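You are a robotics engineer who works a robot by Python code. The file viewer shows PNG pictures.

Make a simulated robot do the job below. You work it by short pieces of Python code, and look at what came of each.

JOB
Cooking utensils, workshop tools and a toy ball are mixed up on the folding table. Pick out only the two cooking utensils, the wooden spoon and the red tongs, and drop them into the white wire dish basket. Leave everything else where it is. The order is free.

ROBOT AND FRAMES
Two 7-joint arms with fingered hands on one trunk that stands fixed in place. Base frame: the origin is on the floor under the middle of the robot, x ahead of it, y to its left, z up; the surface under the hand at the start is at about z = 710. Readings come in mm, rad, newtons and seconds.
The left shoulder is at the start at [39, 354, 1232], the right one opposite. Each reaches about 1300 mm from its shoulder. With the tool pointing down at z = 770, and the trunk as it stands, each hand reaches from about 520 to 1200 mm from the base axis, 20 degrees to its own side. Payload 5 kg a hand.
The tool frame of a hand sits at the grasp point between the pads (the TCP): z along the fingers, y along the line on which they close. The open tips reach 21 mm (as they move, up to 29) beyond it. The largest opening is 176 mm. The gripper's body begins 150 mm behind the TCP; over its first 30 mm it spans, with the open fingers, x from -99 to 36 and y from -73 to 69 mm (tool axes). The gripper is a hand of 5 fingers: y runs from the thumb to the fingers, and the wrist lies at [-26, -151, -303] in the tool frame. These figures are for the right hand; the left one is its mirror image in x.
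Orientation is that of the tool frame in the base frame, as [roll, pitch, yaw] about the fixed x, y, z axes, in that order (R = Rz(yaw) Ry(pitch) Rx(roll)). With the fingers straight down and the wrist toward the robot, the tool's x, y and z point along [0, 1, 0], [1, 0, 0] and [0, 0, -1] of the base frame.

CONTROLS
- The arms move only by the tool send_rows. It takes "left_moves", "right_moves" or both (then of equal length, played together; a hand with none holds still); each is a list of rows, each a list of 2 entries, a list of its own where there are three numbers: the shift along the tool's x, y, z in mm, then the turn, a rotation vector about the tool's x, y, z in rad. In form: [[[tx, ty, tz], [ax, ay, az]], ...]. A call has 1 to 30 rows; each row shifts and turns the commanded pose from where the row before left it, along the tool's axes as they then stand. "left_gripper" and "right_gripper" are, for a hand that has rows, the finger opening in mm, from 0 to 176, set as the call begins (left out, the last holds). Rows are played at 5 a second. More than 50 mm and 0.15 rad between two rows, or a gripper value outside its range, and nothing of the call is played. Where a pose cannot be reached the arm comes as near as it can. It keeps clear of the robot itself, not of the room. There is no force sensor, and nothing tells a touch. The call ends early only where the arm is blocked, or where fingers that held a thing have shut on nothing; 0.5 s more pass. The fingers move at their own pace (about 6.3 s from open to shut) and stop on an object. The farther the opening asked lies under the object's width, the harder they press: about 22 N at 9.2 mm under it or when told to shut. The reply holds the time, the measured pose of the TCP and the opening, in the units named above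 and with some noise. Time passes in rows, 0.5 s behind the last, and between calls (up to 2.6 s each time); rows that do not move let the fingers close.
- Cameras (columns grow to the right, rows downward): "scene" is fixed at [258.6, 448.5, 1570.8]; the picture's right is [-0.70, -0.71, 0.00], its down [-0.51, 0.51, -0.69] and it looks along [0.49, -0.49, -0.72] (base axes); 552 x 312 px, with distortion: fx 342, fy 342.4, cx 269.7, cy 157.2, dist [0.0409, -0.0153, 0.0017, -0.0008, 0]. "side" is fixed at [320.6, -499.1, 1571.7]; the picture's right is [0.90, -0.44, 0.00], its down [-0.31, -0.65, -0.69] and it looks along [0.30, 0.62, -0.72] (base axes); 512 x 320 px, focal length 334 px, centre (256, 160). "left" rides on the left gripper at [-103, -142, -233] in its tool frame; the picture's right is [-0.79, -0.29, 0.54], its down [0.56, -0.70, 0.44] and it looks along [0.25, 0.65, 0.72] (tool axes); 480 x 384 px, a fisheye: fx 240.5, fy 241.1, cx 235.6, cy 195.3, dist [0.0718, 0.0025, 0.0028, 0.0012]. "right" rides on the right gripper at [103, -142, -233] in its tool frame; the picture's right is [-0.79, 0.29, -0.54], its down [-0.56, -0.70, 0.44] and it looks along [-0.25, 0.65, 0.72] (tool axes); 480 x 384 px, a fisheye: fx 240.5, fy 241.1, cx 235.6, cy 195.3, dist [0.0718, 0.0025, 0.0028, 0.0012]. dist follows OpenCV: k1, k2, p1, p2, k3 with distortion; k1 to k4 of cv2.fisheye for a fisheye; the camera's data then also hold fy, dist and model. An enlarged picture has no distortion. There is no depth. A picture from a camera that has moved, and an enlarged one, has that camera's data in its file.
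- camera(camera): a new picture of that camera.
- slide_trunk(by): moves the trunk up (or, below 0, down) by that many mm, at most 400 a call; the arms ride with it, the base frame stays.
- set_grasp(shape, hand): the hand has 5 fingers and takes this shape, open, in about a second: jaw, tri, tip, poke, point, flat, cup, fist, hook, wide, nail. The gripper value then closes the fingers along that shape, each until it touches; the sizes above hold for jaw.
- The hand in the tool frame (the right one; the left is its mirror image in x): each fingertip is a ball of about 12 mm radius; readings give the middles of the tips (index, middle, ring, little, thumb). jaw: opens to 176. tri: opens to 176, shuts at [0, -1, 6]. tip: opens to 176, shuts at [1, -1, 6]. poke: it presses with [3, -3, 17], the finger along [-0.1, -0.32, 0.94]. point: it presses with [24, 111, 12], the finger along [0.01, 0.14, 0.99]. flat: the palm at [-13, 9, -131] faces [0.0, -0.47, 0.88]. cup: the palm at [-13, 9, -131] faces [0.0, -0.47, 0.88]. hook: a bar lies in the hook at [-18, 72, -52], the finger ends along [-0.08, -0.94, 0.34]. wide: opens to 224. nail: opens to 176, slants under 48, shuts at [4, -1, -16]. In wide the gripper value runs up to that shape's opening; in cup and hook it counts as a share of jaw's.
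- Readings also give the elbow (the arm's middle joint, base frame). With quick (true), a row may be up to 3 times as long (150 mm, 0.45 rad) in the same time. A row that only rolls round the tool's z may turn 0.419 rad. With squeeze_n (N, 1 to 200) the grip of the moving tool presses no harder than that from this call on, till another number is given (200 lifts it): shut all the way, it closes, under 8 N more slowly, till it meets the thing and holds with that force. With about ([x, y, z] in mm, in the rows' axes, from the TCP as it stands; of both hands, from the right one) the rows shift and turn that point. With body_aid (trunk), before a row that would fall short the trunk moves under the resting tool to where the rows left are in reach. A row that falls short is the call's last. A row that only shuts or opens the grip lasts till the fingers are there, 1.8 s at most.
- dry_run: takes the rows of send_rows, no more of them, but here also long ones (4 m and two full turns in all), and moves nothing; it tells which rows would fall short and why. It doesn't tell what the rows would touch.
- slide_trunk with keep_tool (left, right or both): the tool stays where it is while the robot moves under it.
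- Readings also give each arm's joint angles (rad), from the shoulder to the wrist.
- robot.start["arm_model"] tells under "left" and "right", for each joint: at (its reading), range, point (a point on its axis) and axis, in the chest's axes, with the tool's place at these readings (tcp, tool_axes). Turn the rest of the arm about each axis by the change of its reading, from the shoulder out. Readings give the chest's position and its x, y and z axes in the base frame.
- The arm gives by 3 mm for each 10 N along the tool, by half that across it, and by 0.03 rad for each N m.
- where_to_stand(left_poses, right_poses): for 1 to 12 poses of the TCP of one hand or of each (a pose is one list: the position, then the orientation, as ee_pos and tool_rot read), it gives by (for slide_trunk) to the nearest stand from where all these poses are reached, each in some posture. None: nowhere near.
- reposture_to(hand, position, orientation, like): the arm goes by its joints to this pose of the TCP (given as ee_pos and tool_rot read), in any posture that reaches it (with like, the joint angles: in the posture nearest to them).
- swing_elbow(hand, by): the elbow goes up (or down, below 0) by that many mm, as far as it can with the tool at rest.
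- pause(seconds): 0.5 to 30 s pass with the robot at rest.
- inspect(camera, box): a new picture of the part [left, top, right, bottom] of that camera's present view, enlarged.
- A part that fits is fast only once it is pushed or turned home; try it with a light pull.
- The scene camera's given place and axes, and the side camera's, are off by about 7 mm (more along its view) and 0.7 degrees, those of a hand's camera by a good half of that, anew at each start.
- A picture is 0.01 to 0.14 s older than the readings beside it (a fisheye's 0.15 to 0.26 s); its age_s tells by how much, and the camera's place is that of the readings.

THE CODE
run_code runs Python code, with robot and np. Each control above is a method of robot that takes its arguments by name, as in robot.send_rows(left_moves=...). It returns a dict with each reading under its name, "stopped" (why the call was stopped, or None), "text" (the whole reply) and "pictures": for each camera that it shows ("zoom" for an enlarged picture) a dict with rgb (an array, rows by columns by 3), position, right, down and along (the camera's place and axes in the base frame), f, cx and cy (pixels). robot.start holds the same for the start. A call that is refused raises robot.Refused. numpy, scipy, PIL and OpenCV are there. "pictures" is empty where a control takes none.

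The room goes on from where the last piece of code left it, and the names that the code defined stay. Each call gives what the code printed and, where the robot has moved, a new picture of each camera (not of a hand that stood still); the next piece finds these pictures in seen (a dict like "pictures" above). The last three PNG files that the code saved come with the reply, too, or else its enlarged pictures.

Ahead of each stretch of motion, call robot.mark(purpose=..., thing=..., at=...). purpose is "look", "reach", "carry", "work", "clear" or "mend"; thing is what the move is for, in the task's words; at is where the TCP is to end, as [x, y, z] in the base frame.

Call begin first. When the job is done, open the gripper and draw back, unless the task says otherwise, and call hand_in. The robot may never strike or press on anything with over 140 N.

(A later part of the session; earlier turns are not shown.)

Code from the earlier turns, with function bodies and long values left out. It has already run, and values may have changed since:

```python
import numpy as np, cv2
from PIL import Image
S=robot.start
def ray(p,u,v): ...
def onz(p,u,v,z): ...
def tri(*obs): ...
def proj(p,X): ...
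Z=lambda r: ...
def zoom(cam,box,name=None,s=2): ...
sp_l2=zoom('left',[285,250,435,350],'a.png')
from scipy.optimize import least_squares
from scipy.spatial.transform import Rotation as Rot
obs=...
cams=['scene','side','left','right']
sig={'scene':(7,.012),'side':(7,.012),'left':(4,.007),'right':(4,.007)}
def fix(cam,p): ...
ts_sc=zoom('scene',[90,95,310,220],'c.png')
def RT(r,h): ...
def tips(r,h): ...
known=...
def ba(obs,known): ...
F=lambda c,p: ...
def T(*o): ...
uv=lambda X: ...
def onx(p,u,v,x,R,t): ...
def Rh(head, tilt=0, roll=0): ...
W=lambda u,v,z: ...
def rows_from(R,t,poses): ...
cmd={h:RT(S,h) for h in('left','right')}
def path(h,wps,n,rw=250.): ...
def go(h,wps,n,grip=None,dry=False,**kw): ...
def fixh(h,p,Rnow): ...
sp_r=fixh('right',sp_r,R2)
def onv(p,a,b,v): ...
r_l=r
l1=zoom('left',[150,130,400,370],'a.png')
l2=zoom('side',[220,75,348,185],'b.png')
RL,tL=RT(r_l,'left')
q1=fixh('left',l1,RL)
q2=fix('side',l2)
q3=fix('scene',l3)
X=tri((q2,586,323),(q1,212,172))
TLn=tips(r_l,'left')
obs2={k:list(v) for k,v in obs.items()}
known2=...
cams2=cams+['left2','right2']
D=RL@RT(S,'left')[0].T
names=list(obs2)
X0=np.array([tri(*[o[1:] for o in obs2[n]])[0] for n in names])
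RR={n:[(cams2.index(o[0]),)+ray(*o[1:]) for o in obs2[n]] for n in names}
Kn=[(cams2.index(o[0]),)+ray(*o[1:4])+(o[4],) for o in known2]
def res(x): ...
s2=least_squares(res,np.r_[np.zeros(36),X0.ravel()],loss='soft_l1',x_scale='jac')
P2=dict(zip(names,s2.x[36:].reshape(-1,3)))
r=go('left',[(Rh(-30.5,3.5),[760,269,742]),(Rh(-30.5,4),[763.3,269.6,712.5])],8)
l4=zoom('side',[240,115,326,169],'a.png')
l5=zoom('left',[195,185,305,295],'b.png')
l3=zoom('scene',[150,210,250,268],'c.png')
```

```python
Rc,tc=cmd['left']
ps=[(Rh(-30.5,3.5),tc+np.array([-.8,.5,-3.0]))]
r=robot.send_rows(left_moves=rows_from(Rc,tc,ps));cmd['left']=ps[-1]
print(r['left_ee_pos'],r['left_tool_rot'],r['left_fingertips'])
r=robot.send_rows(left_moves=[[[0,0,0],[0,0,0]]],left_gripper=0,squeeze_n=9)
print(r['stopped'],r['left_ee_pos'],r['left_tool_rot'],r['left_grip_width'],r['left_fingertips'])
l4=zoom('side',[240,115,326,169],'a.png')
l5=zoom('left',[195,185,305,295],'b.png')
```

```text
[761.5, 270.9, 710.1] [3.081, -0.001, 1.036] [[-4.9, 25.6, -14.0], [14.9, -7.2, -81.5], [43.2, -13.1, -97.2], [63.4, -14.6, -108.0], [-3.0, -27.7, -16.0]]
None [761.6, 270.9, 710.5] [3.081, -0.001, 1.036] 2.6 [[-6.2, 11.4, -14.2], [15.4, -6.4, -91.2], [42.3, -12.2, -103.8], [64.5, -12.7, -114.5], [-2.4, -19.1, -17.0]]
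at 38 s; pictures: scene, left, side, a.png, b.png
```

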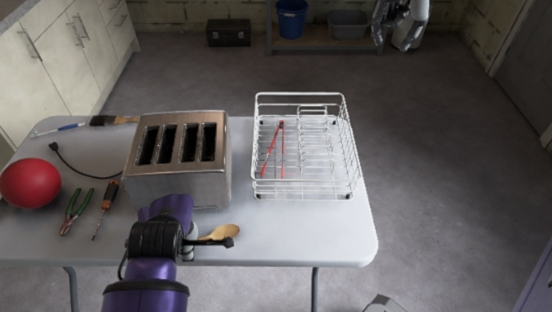

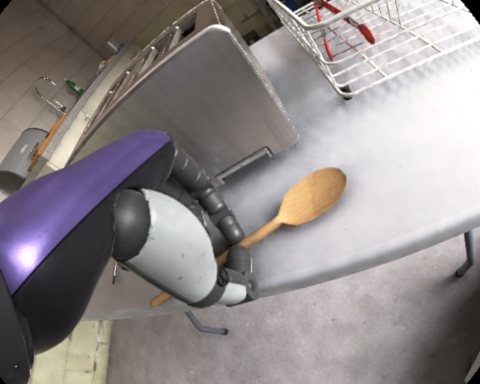

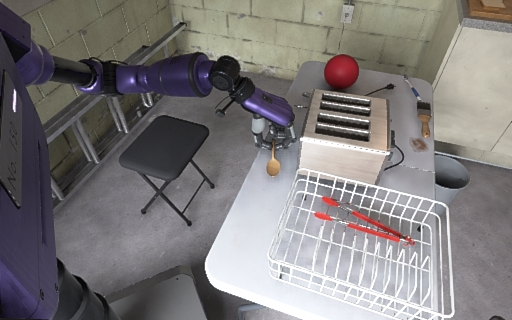

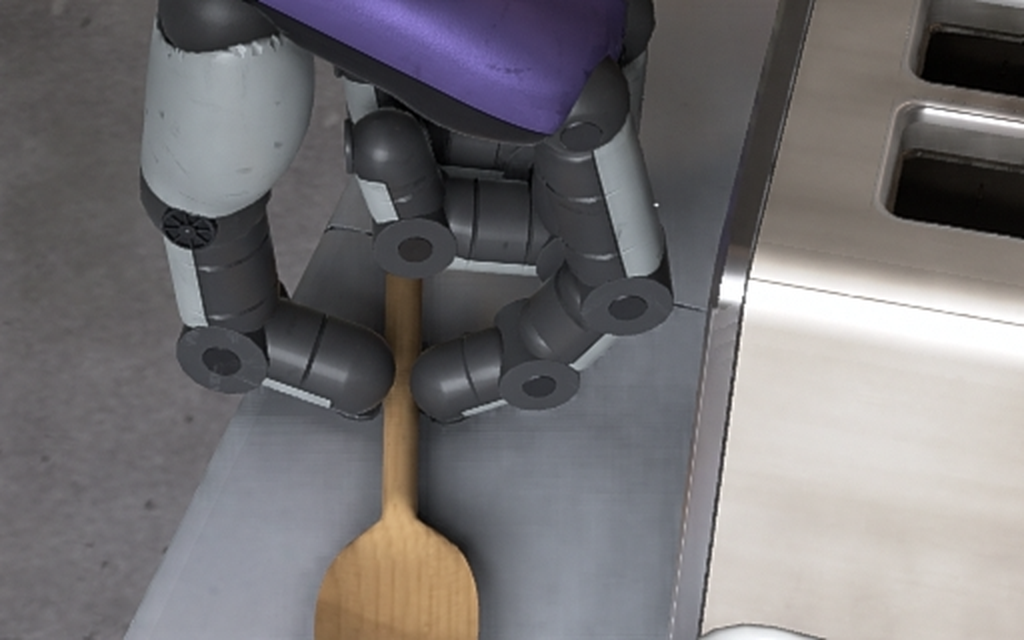

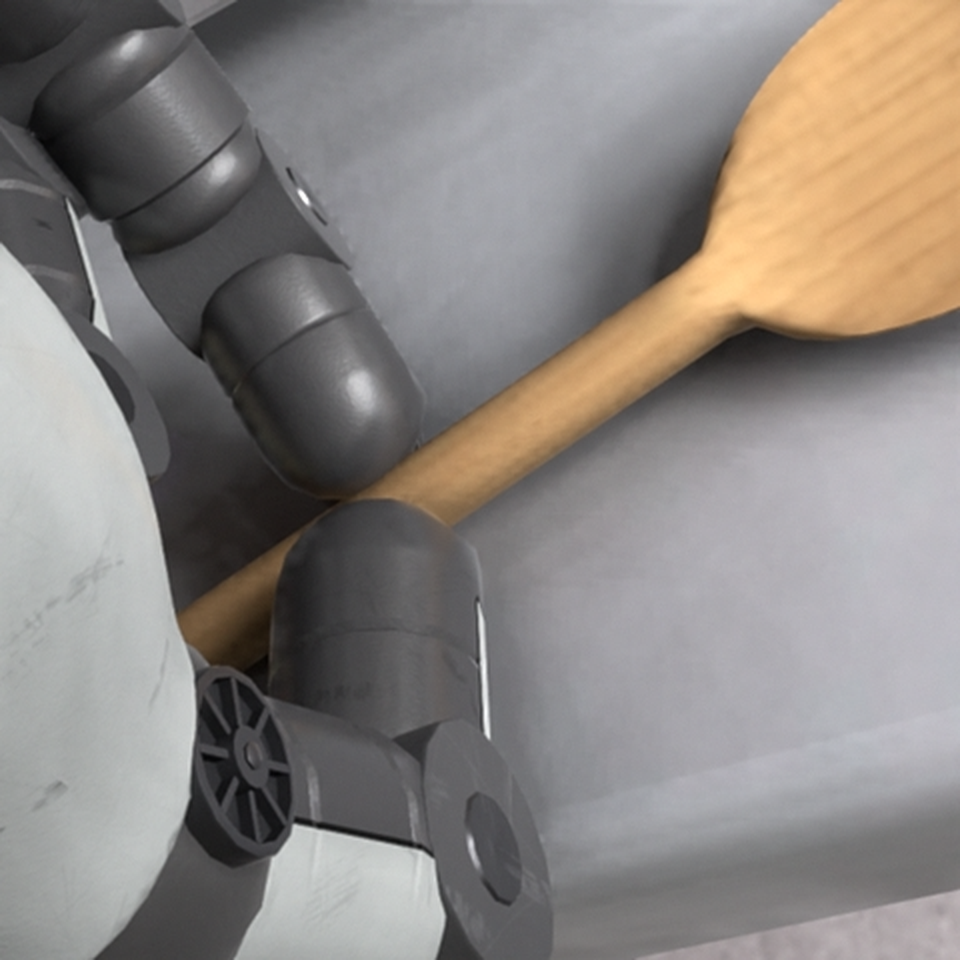

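```python
robot.mark(purpose='carry',thing='wooden spoon',at=W(440,680,800).round(0).tolist())
Rc,tc=cmd['left']
ps=[(Rc,tc+np.array([-.1*z,.06*z,z])) for z in (5,13,21,29,38,48)]
r=robot.send_rows(left_moves=rows_from(Rc,tc,ps));cmd['left']=ps[-1]
print(r['stopped'],r['left_ee_pos'],r['left_tool_rot'],r['left_grip_width'],r['left_fingertips'])
l4=zoom('side',[220,100,348,180],'a.png')
l5=zoom('left',[140,130,370,340],'b.png')
l3=zoom('scene',[200,80,420,205],'c.png')
```

```text
None [757.5, 275.5, 756.0] [3.079, -0.003, 1.034] 0.0 [[-4.9, 9.4, -14.3], [14.9, -3.8, -101.7], [43.8, -8.8, -113.8], [65.8, -10.7, -123.4], [-3.2, -17.7, -15.6]]
at 39 s; pictures: scene, left, side, a.png, b.png, c.png
```

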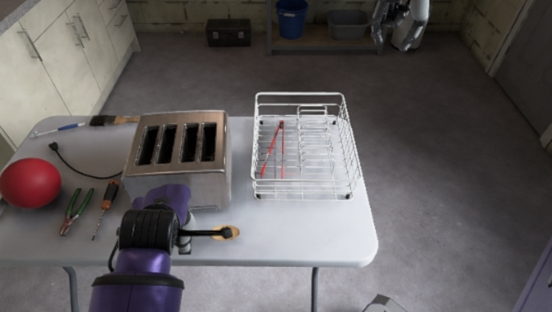

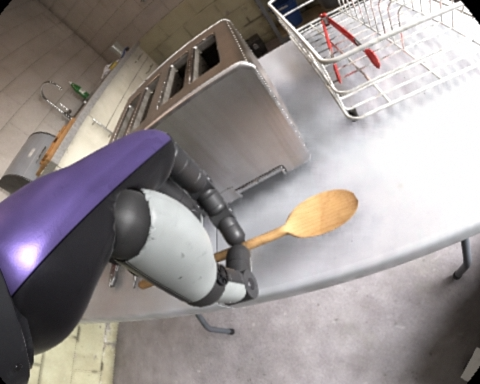

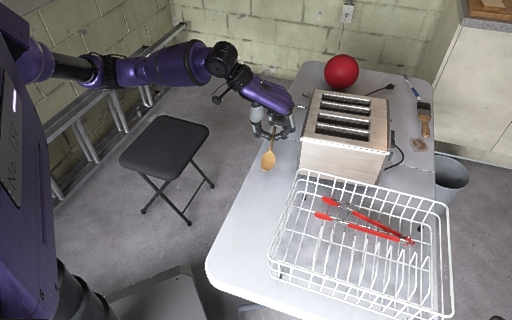

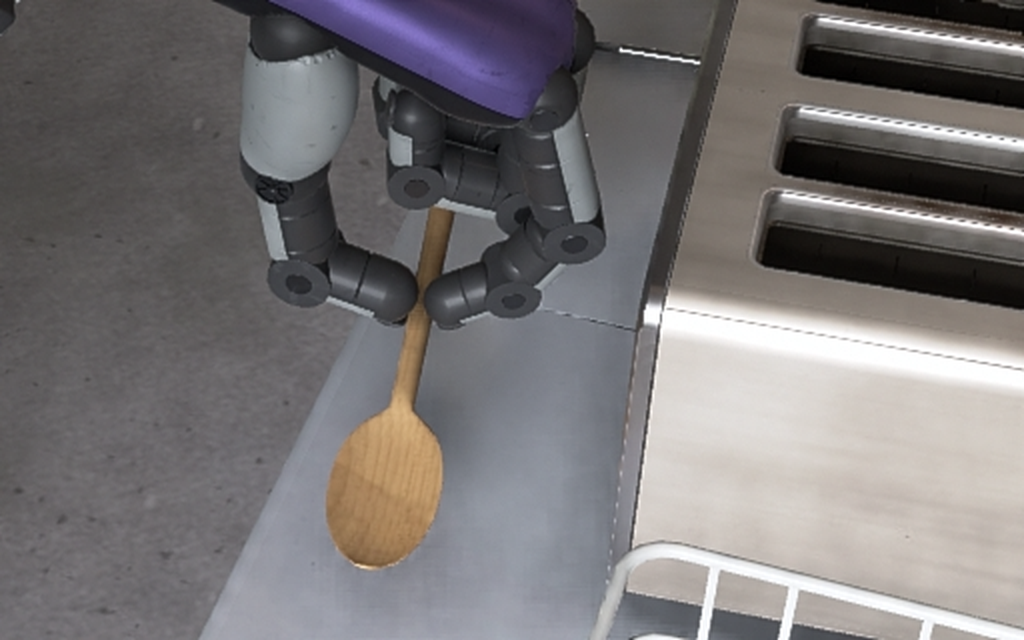

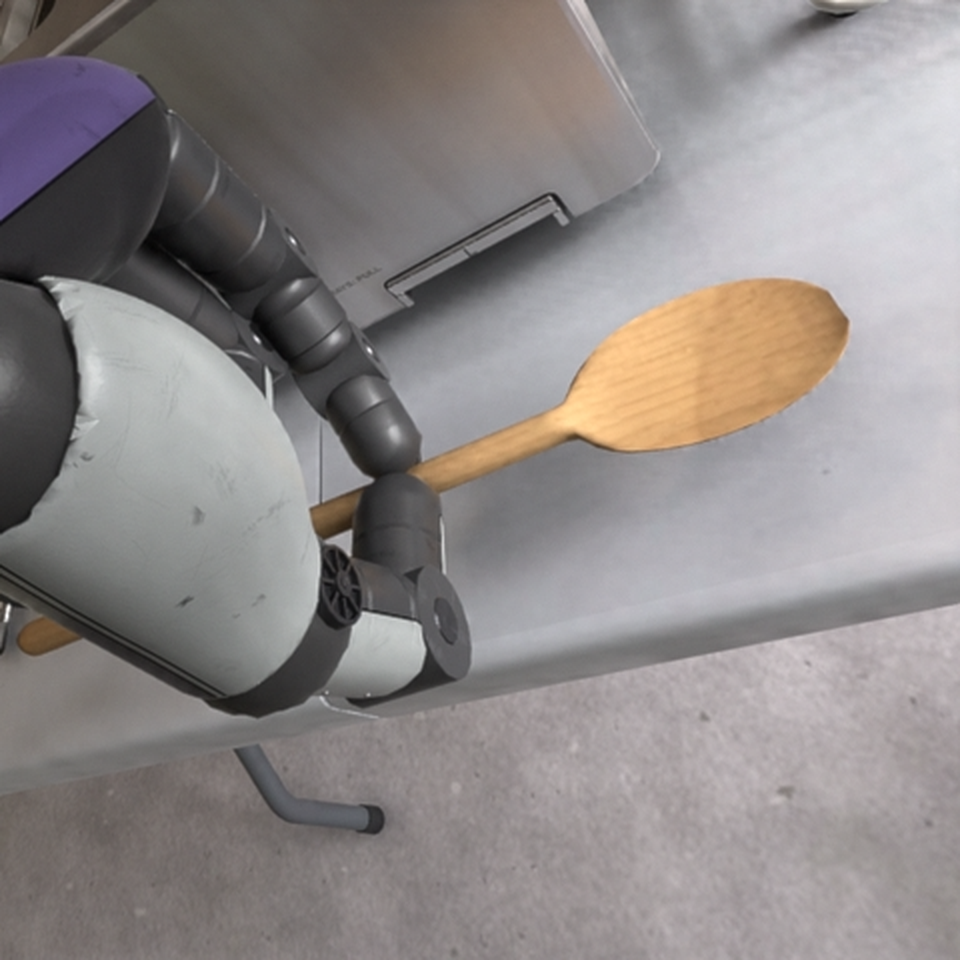

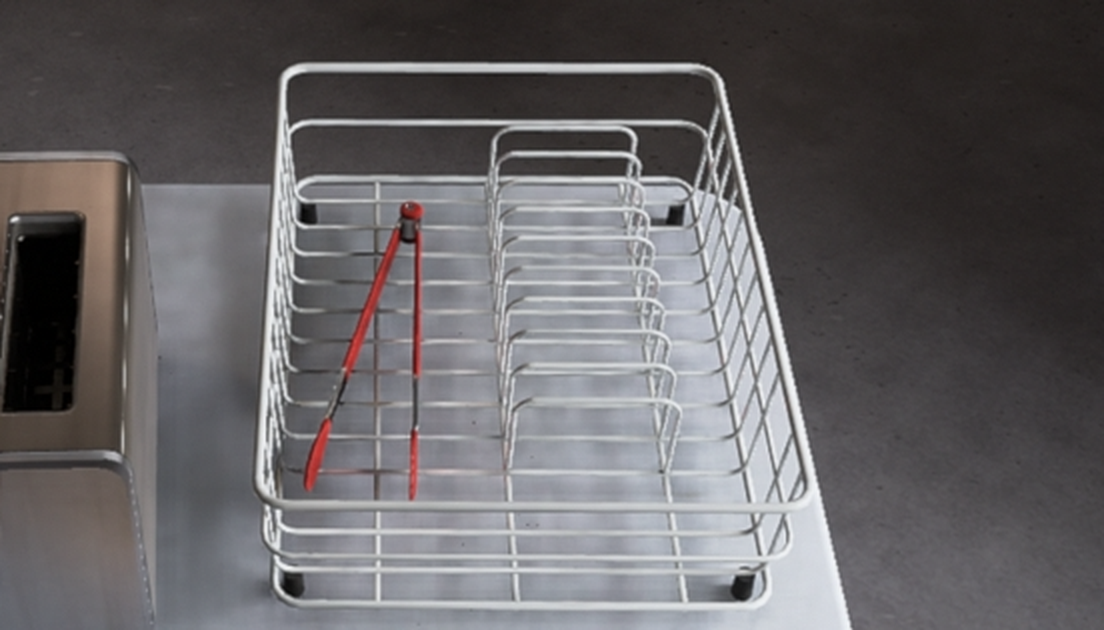

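```python
R2,t2=RT(r,'left');q1=fixh('left',l5,R2);q2=fix('side',l4)
for n,a,b in [('tip',(841,304),(369,568)),('neck',(567,420),(402,406))]:
    X,e=tri((q1,*a),(q2,*b));print(n,X,e,R2.T@(X-t2))
q3=fix('scene',l3)
for a,z in [((411,208),762),((413,498),748),((309,490),748),((417,300),752)]:print(uv(onz(q3,*a,z)))
l5b=zoom('left',[140,130,370,340],'b.png')
l4b=zoom('side',[248,120,304,155],'a.png')
l6=zoom('scene',[120,200,260,280],'c.png')
```

```text
tip [670.2 158.7 746. ] [1.7, 1.7] [-145.046  -15.86     8.59 ]
neck [720.4 227.2 757.5] [2.2, 2.2] [-60.474  -7.063  -2.127]
[463.8 819.5 762. ]
[466.6 555.2 748. ]
[532.1 561.4 748. ]
[460.8 732.4 752. ]
at 39 s; pictures: b.png, a.png, c.png
```

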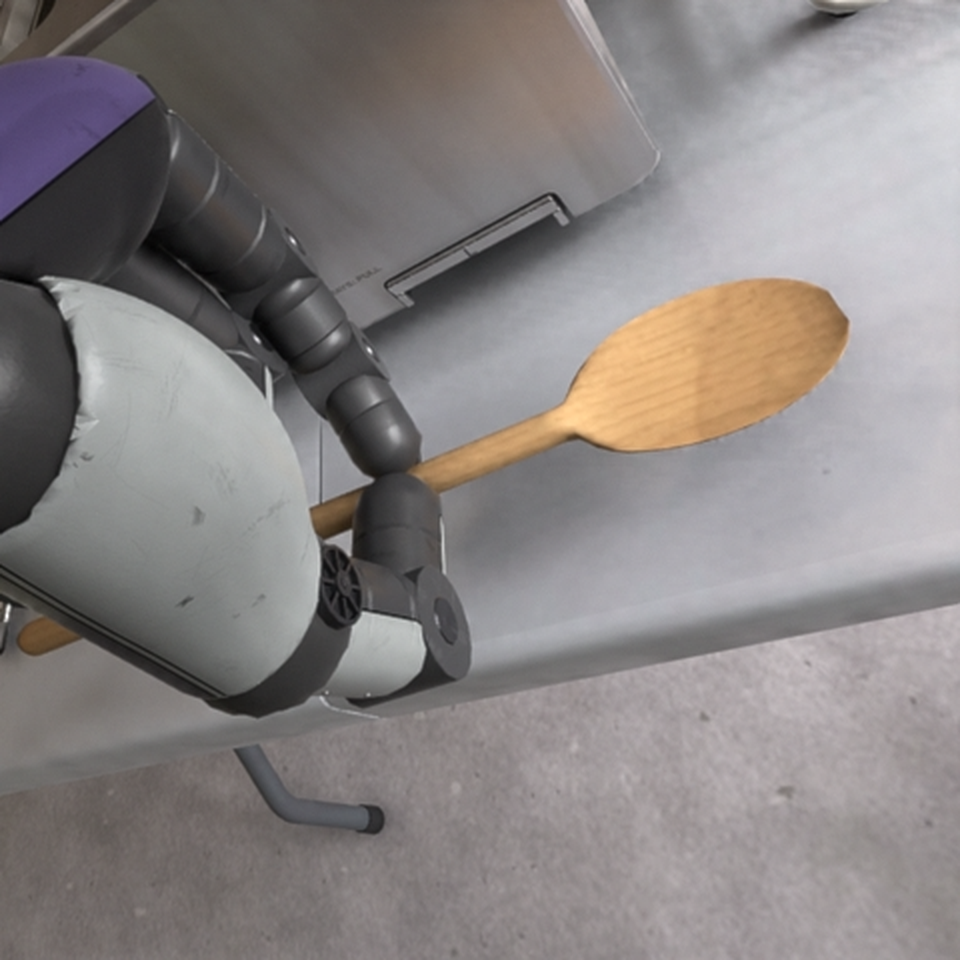

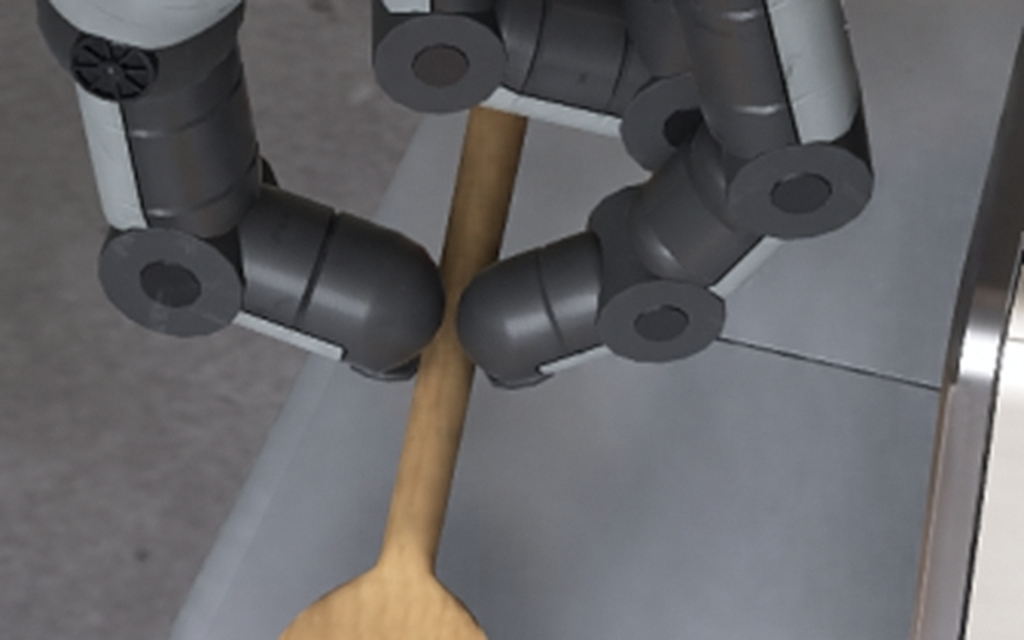

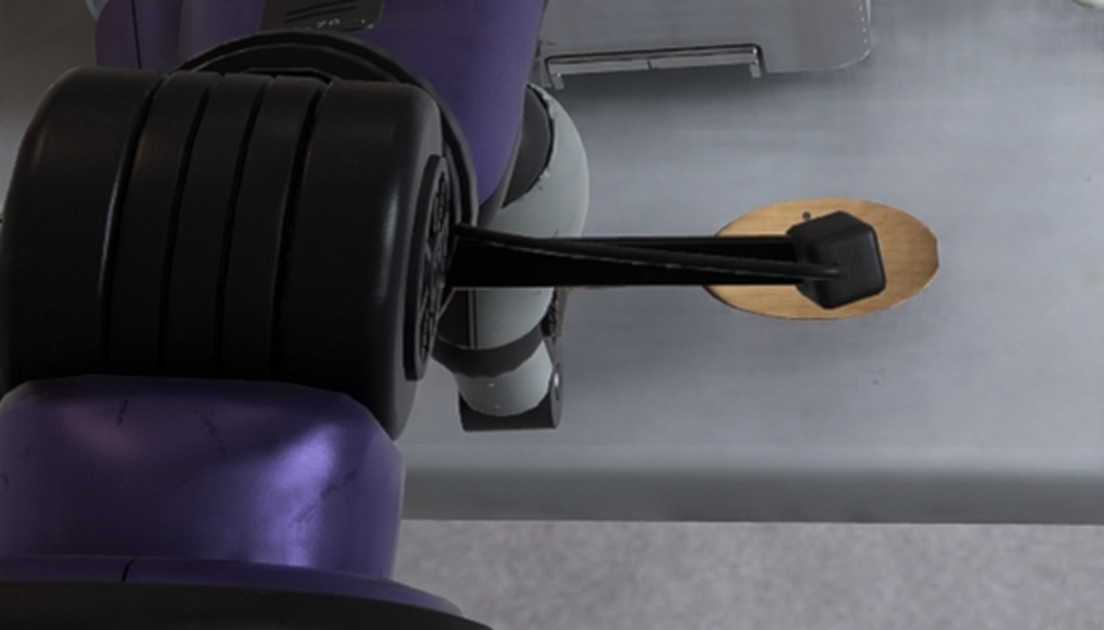

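```python
robot.mark(purpose='carry',thing='wooden spoon',at=W(440,668,805).round(0).tolist())
cmd['left']=(cmd['left'][0],t2)
wp=[(Rh(-29,3),W(700,342,870)),(Rh(0,0),W(555,420,925)),(Rh(42,-6),W(450,625,910)),(Rh(50,-8),W(440,668,870))]
ps=path('left',wp,30)
hp=np.array([[-145,-16,12],[-105,15,10],[-105,-42,10],[150,10,-15],[-16,82,-60],[-16,55,-20],[0,-72,-22],[0,0,2],[80,70,-90]])
poly=np.array([[762,118],[933,318],[1140,140],[970,-60]],np.float32)
m=[]
for R,t in ps:
    X=hp@R.T+t
    m.append(min(np.hypot(max(0,-cv2.pointPolygonTest(poly,(float(x[0]),float(x[1])),True)),max(0,x[2]-903)) for x in X))
print(np.round(m))
d=go('left',wp,30,dry=True);print(d['text'])
assert 'every row is in reach' in d['text'] and min(m)>15
r=go('left',wp,30);print(uv(np.array(r['left_ee_pos'])))
l5=zoom('left',[110,110,400,380],'a.png')
l4=zoom('right',[0,30,190,230],'b.png')
l3=zoom('scene',[200,80,420,205],'c.png')
```

```text
[ 26.  28.  29.  29.  32.  41.  48.  46.  43.  41.  40.  40.  47.  55.  63.  71.  78.  86.  93.  99. 101. 106. 109. 111. 114. 116. 114. 111. 110.
 110.]
max step 28.7 0.078
every row is in reach
left fingertips at the last pose, as now bent (base frame): [[794.0, -157.0, 885.0], [777.0, -145.0, 974.0], [754.0, -129.0, 986.0], [737.0, -116.0, 995.0], [775.0, -177.0, 890.0]]
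max step 28.7 0.078
time_s: 46.0
left_ee_pos: [784.2, -163.2, 874.2]
left_tool_rot: [-2.999, 0.004, 2.446]
left_grip_width: 0.0
left_shape: nail
left_fingertips: [[-4.9, 9.4, -14.3], [13.9, -4.0, -101.4], [43.8, -8.8, -113.8], [65.3, -9.3, -123.4], [-3.2, -17.7, -15.6]]
left_joint angles: [1.609, -0.225, -1.581, 1.068, 1.101, -1.822, 2.122]
left_elbow: [516.0, 206.4, 1216.1]
right_ee_pos: [719.6, -569.8, 1018.9]
right_tool_rot: [3.141, 0.004, 1.832]
right_grip_width: 53.5
right_shape: tip
right_fingertips: [[-0.3, 39.7, 7.1], [-15.1, -7.2, -82.3], [-43.3, -10.7, -96.9], [-62.8, -14.2, -107.5], [0.3, -41.2, 5.0]]
right_joint angles: [2.297, 1.381, -2.094, 1.948, 1.513, -1.011, 0.333]
right_elbow: [147.7, -835.8, 1292.0]
left joints allow a turn about the tool's z of: [2.967, -0.349]
trunk travel left (down, up): [-391.0, 410.0]
chest position: [37.7, 0.8, 1233.0]
chest axes: [[0.996, 0.0, -0.0892], [0.0001, 1.0, 0.0002], [0.0892, -0.0002, 0.996]]
aim [ 783.467 -161.219  870.   ]
[439.1 669.9 874.2]
at 46 s; pictures: scene, left, side, a.png, b.png, c.png
```

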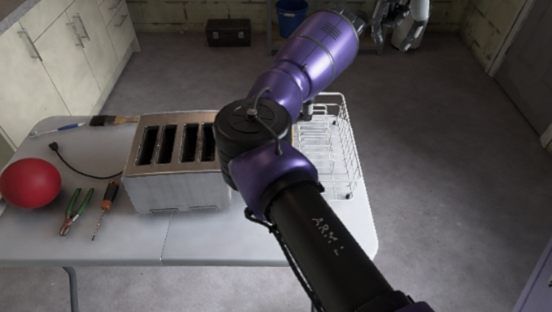

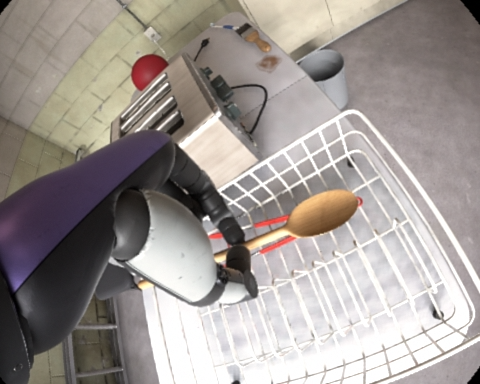

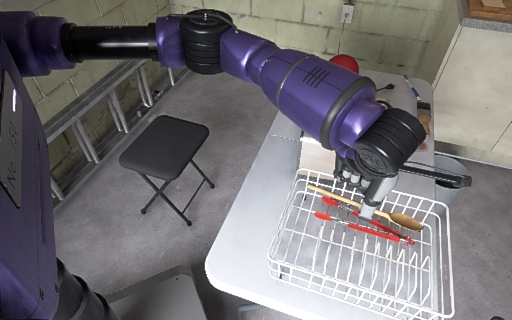

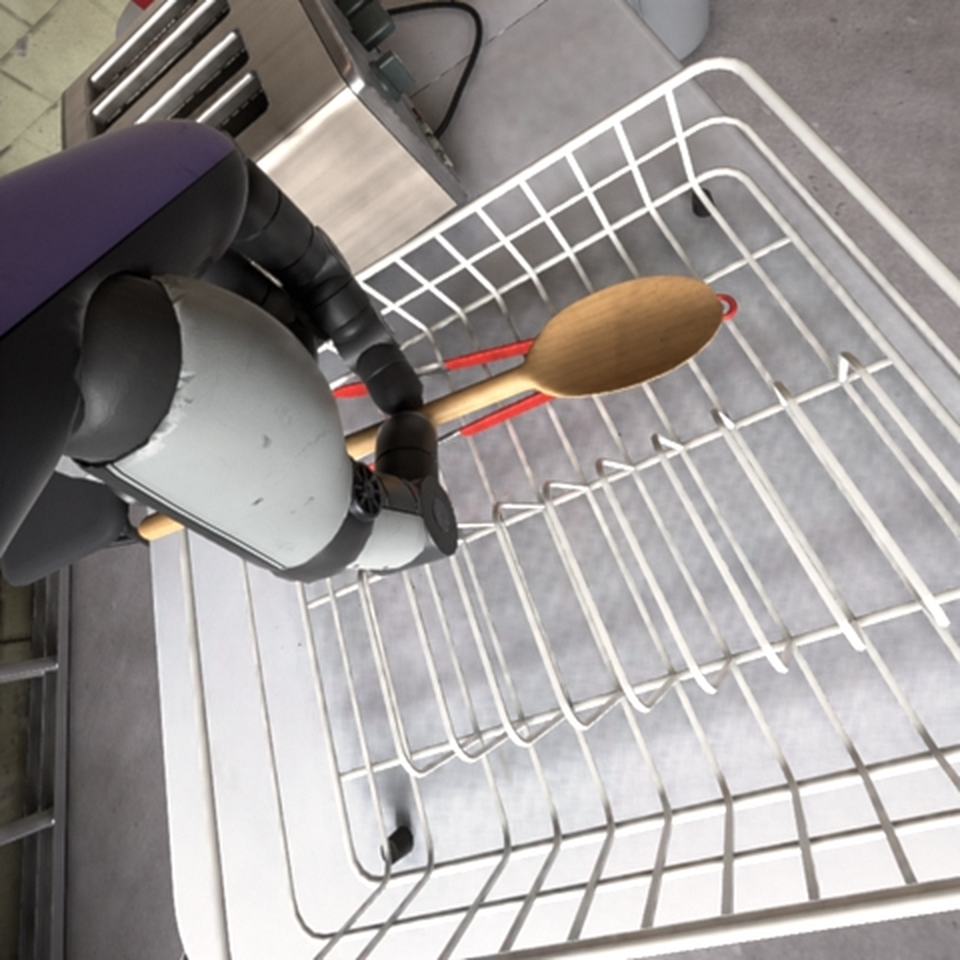

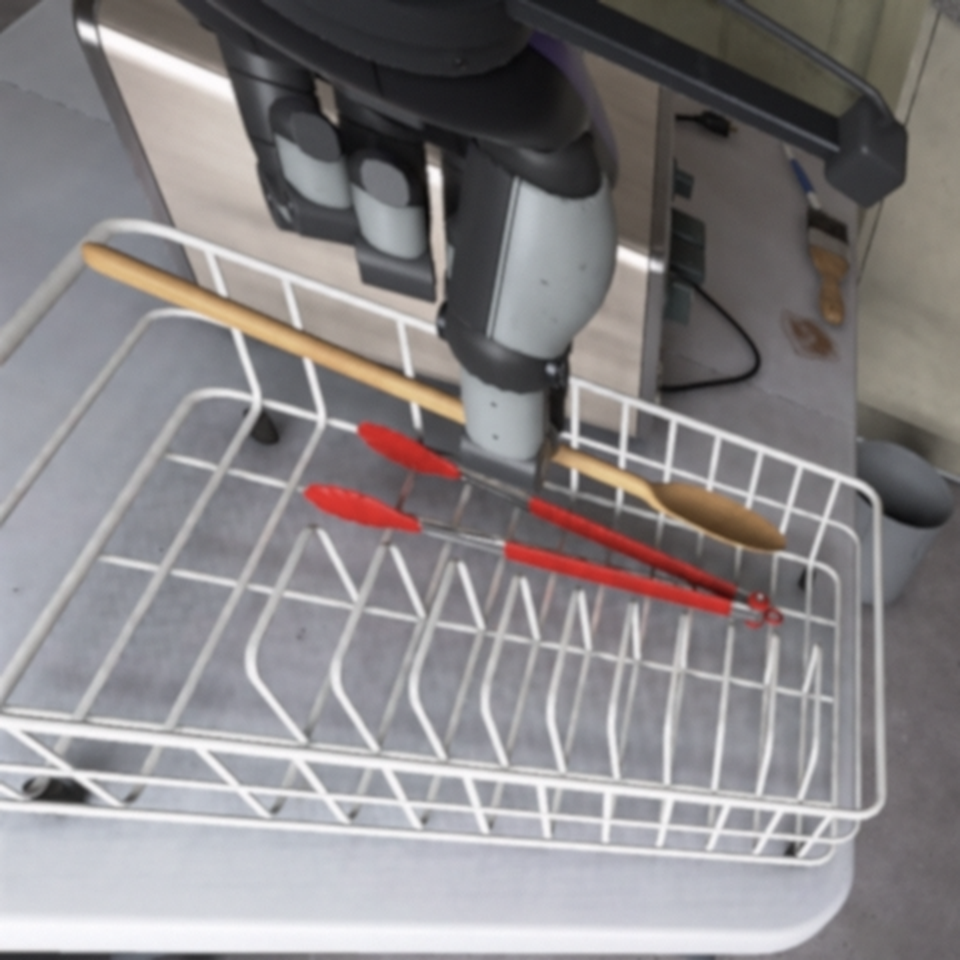

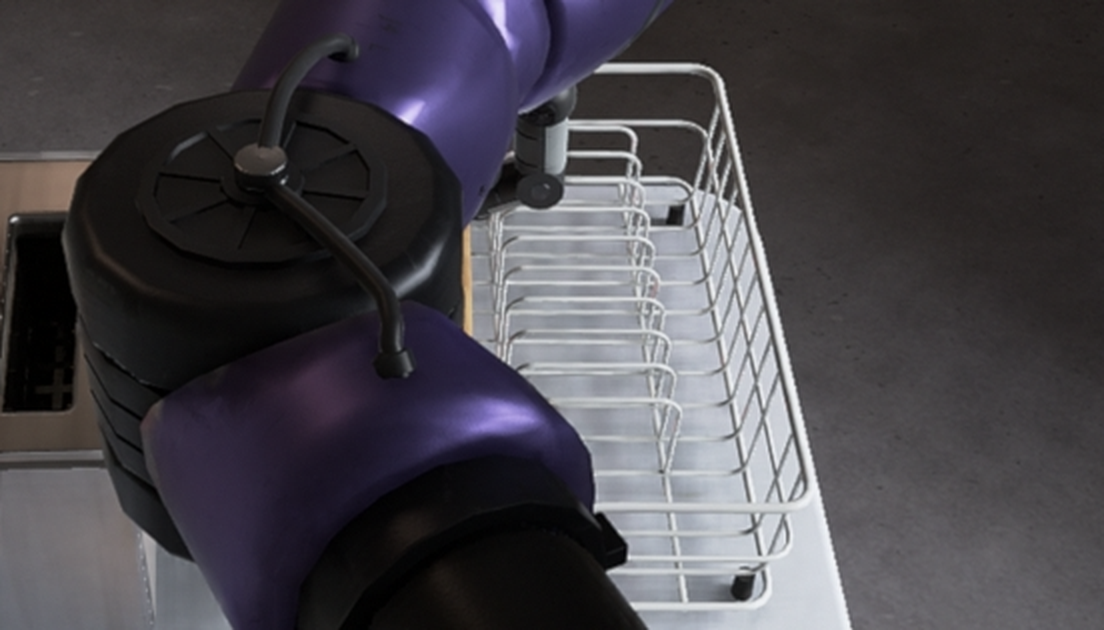

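```python
R2,t2=RT(r,'left');q1=fixh('left',l5,R2);q2=fixh('right',l4,RT(r,'right')[0]);q3=fix('side',seen['side'])
for n,a,b,c in [('tip',(720,300),(786,546),(423,227)),('end',(140,531),(83,252),(308,185))]:
    X,e=tri((q1,*a),(q2,*b),(q3,*c));print(n,uv(X),e,R2.T@(X-t2))
print(uv(onv(fix('scene',l3),472,320,590)))
```

```text
tip [426.6 811.7 873.5] [1.3, 2.6, 2.1] [-140.077  -24.746    4.826]
end [440.5 519.9 903.7] [1.2, 2.7, 1.7] [149.197  10.438 -31.904]
[433.9 590.  869.8]
at 46 s; pictures: none, as the robot has not moved
```

```python
cmd['left']=(cmd['left'][0],t2)
wp=[(Rh(52,-8,-5),W(441,668,805))]
d=go('left',wp,6,dry=True);print(d['text'])
assert 'every row is in reach' in d['text']
r=go('left',wp,6)
robot.mark(purpose='clear',thing='wooden spoon',at=[690,250,1040])
r=robot.send_rows(left_moves=[[[0,0,0],[0,0,0]]],left_gripper=28);print(r['stopped'],r['left_ee_pos'],r['left_grip_width'])
l5=zoom('left',[110,110,400,380],'a.png')
l4=zoom('right',[0,30,190,230],'b.png')
```

```text
max step 19.2 0.026
every row is in reach
left fingertips at the last pose, as now bent (base frame): [[793.0, -154.0, 816.0], [771.0, -138.0, 903.0], [745.0, -121.0, 912.0], [728.0, -108.0, 920.0], [774.0, -174.0, 821.0]]
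max step 19.2 0.026
time_s: 47.6
left_ee_pos: [781.8, -159.8, 802.8]
left_tool_rot: [-3.0, 0.085, 2.475]
left_grip_width: 0.0
left_shape: nail
left_fingertips: [[-4.9, 9.4, -14.3], [13.6, -4.1, -102.6], [43.8, -8.8, -113.8], [65.3, -9.3, -123.4], [-3.2, -17.7, -15.6]]
left_joint angles: [1.529, -0.182, -1.634, 1.155, 1.025, -1.742, 2.255]
left_elbow: [519.9, 226.8, 1169.1]
right_ee_pos: [719.7, -569.6, 1019.1]
right_tool_rot: [3.141, 0.004, 1.832]
right_grip_width: 53.5
right_shape: tip
right_fingertips: [[-0.3, 39.7, 7.1], [-15.1, -7.2, -82.3], [-43.3, -10.7, -96.9], [-62.8, -14.2, -107.5], [0.3, -41.2, 5.0]]
right_joint angles: [2.299, 1.381, -2.093, 1.948, 1.513, -1.012, 0.333]
right_elbow: [149.6, -835.2, 1292.5]
left joints allow a turn about the tool's z of: [1.92, -0.524]
trunk travel left (down, up): [-391.0, 410.0]
chest position: [37.8, 1.0, 1232.3]
chest axes: [[0.996, 0.0, -0.0896], [0.0, 1.0, 0.0], [0.0896, 0.0, 0.996]]
aim [ 784.174 -160.512  805.   ]
None [781.9, -160.3, 802.8] 28.9
at 49 s; pictures: scene, left, side, a.png, b.png
```

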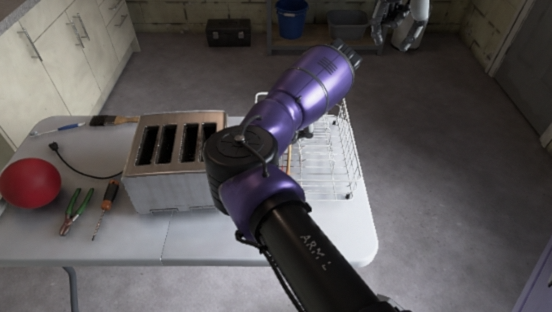

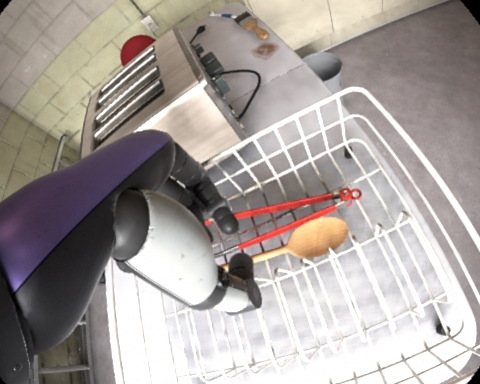

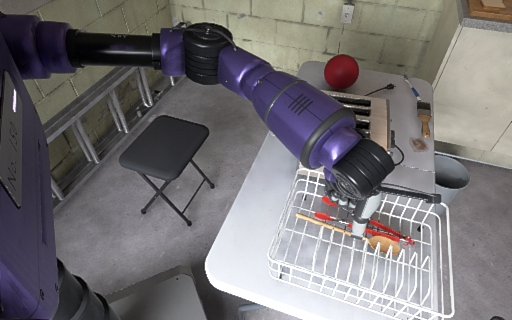

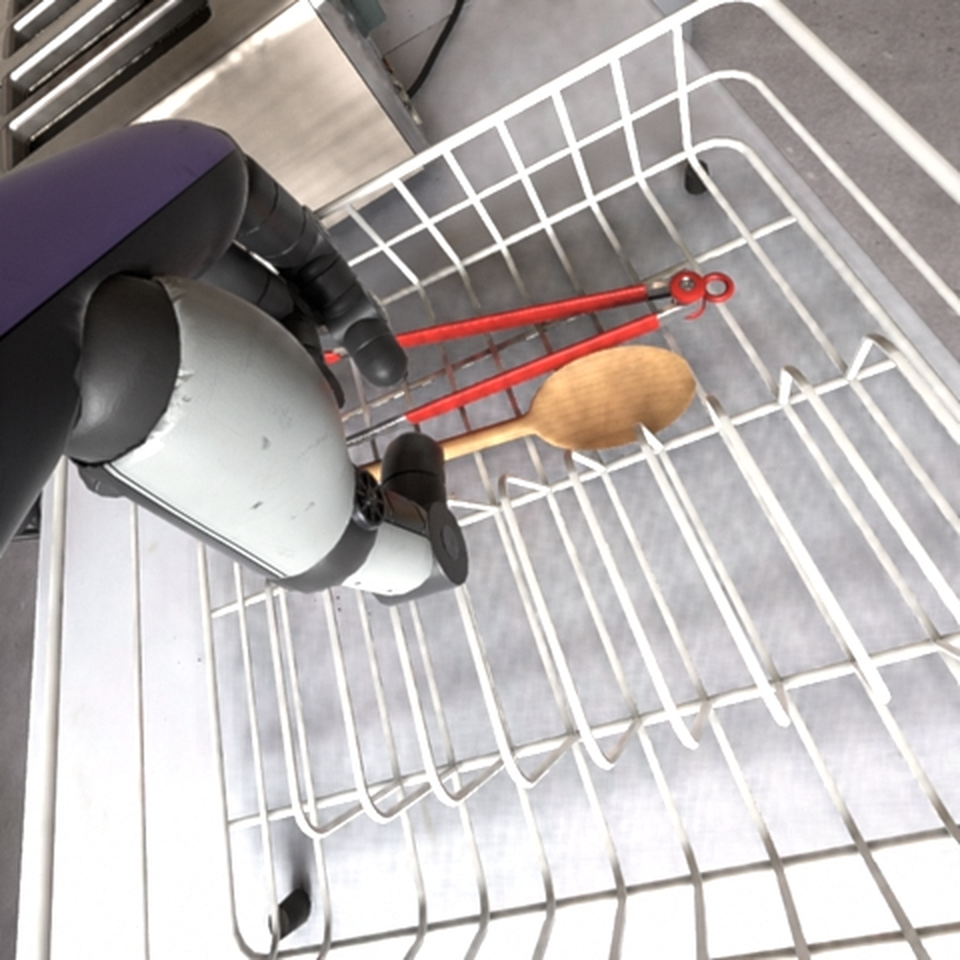

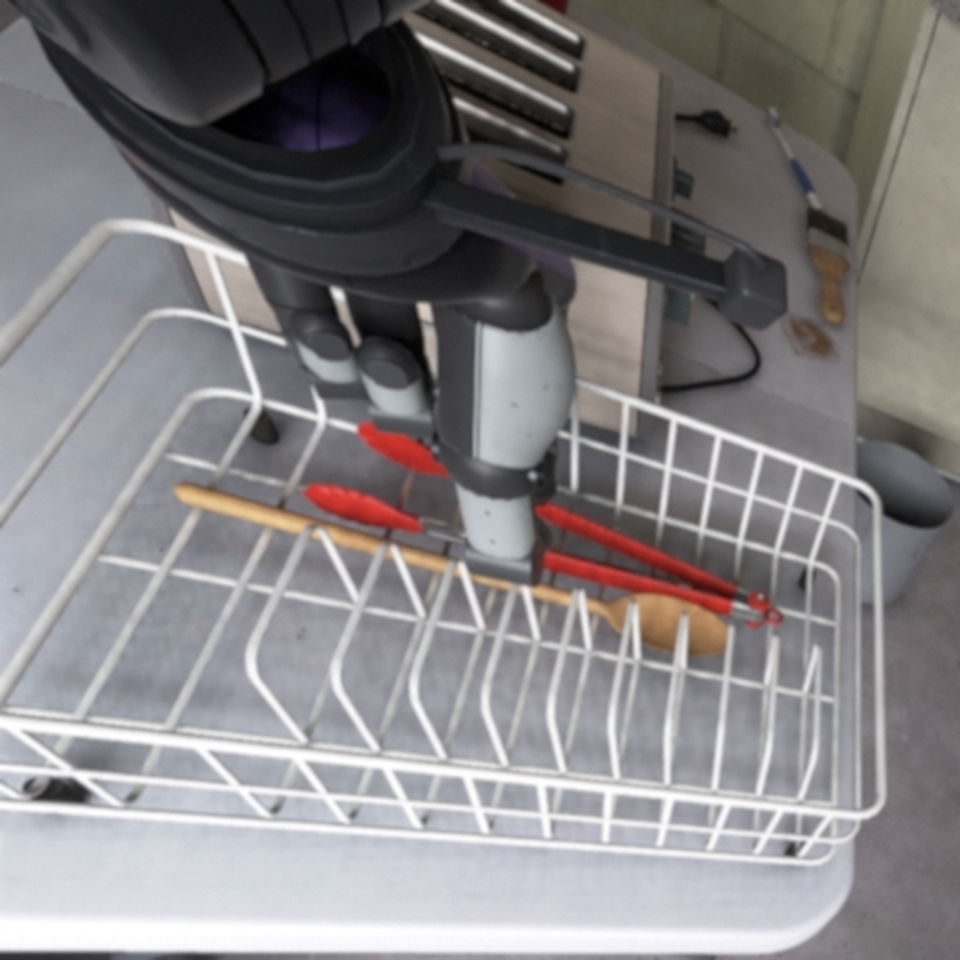

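```python
robot.mark(purpose='clear',thing='wooden spoon',at=[720,270,1060])
wp=[(Rh(50,-7,-4),W(441,664,910)),(Rh(30,-4,-2),W(530,520,1020)),(Rh(0),[720,270,1060])]
d=go('left',wp,18,dry=True);print(d['text'])
assert 'every row is in reach' in d['text']
r=go('left',wp,18,grip=48)
f1=zoom('scene',[200,80,420,205],'a.png')
f2=zoom('side',[240,160,470,320],'b.png')
a=S['pictures']['side']['rgb'];b=robot.camera(camera='side')['pictures']['side']['rgb']
Image.fromarray(np.hstack([a[40:,200:470],b[40:,200:470]])).resize((1350,700),Image.LANCZOS).save('c.png')
```

```text
max step 45.4 0.081
every row is in reach
left fingertips at the last pose, as now bent (base frame): [[747.0, 267.0, 1071.0], [711.0, 286.0, 1142.0], [706.0, 315.0, 1155.0], [703.0, 335.0, 1166.0], [691.0, 267.0, 1074.0]]
max step 45.4 0.081
time_s: 53.3
left_ee_pos: [718.0, 271.6, 1055.6]
left_tool_rot: [3.136, 0.006, 1.565]
left_grip_width: 48.2
left_shape: nail
left_fingertips: [[-1.7, 36.9, -14.6], [15.5, -6.6, -83.5], [43.7, -12.9, -96.8], [62.8, -14.9, -108.2], [-3.7, -37.4, -17.6]]
left_joint angles: [1.888, 0.901, -1.55, 2.135, 1.183, -1.445, 1.253]
left_elbow: [368.0, 722.3, 1311.0]
right_ee_pos: [719.7, -569.5, 1019.1]
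right_tool_rot: [3.141, 0.004, 1.832]
right_grip_width: 53.5
right_shape: tip
right_fingertips: [[-0.3, 39.7, 7.1], [-15.1, -7.2, -82.3], [-43.3, -10.7, -96.9], [-62.8, -14.2, -107.5], [0.3, -41.2, 5.0]]
right_joint angles: [2.286, 1.381, -2.079, 1.948, 1.511, -1.016, 0.333]
right_elbow: [151.5, -841.1, 1288.7]
left joints allow a turn about the tool's z of: [3.84, -2.269]
trunk travel left (down, up): [-391.0, 410.0]
chest position: [35.7, 0.5, 1231.1]
chest axes: [[0.996, -0.0001, -0.0898], [0.0001, 1.0, -0.0001], [0.0898, 0.0001, 0.996]]
aim [ 720.  270. 1060.]
at 53 s; pictures: scene, left, side, a.png, b.png, c.png
```

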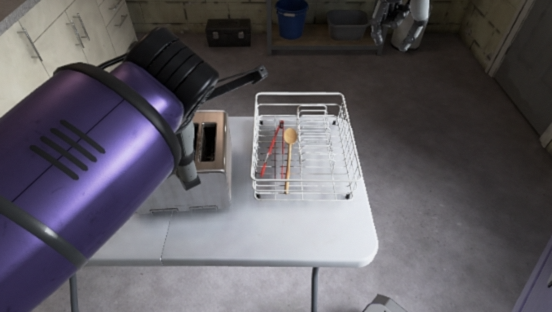

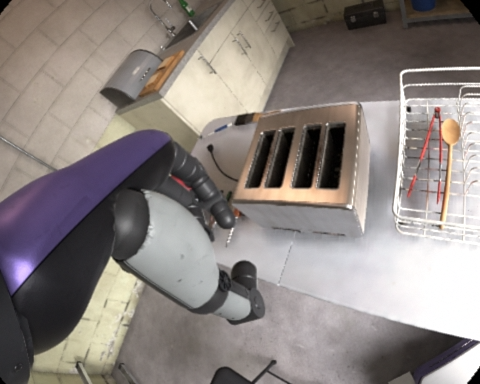

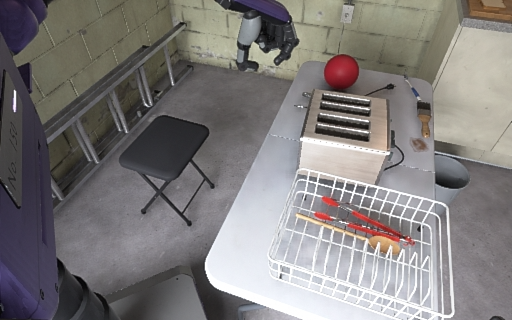

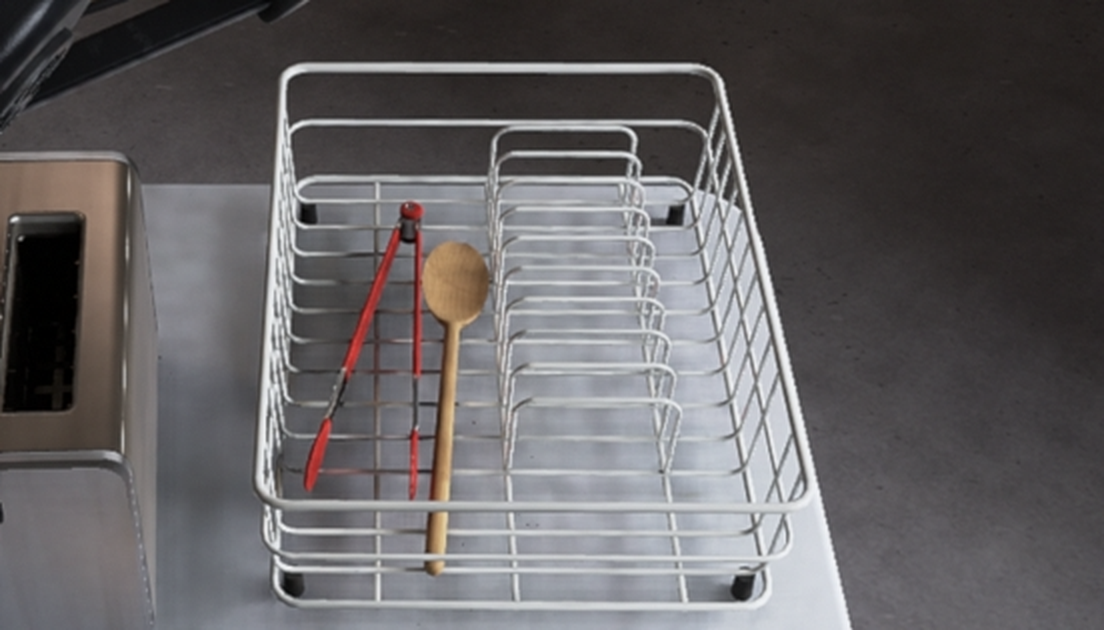

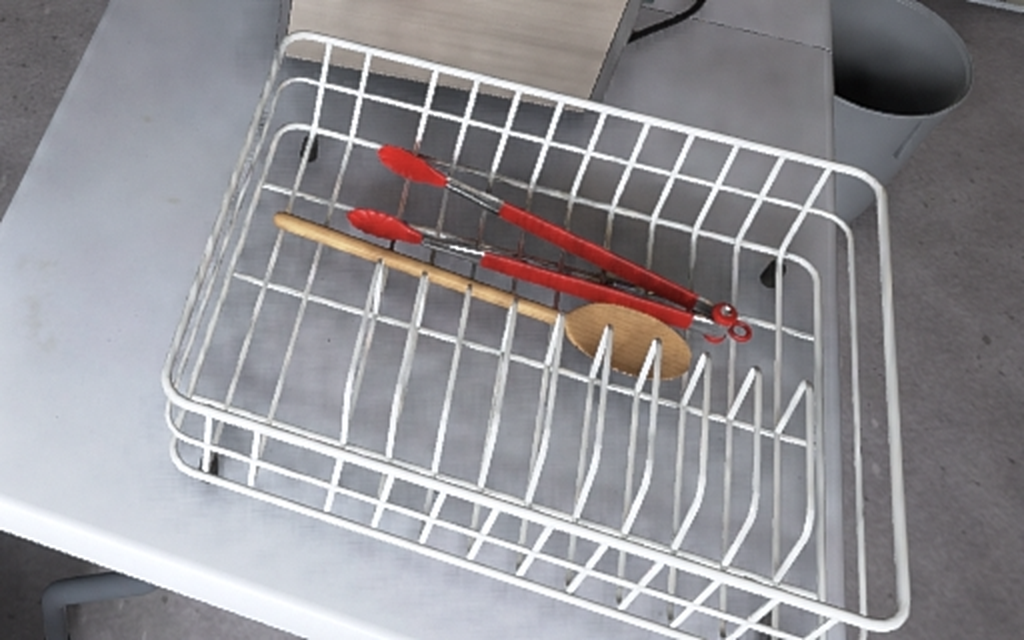

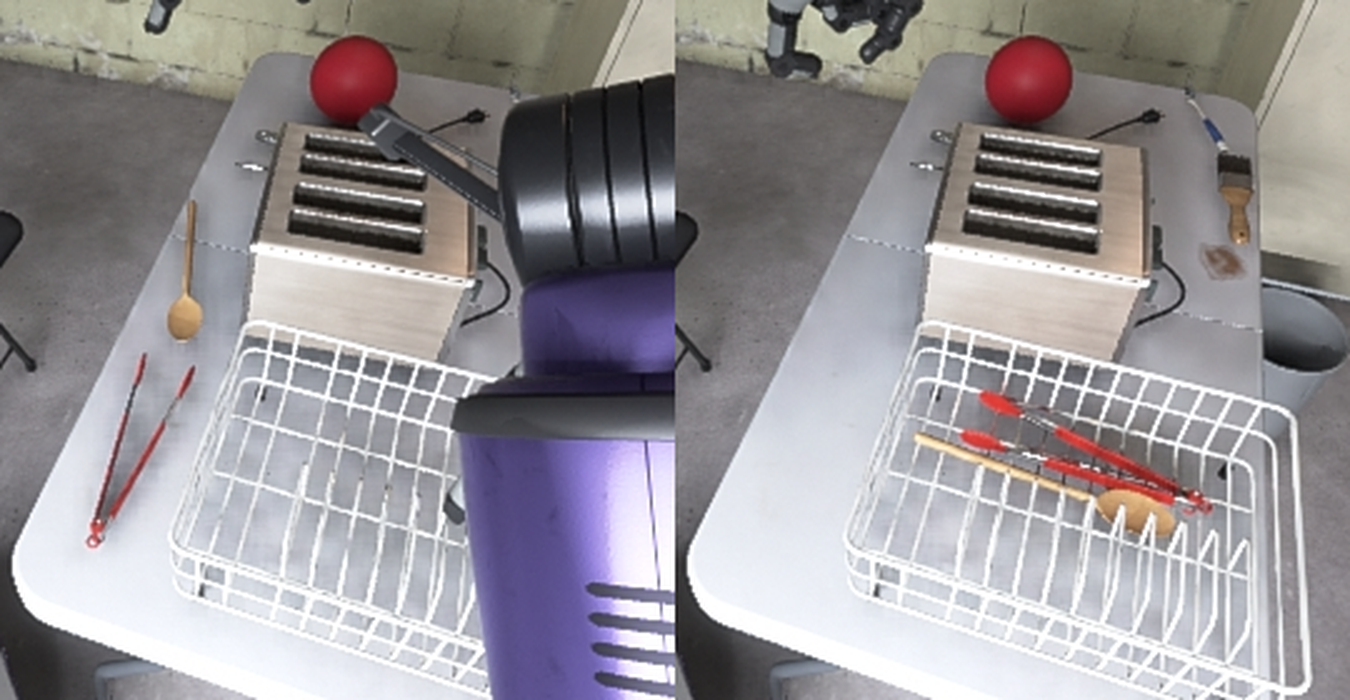

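Request:
hand_in()

```text
Handed in.
```

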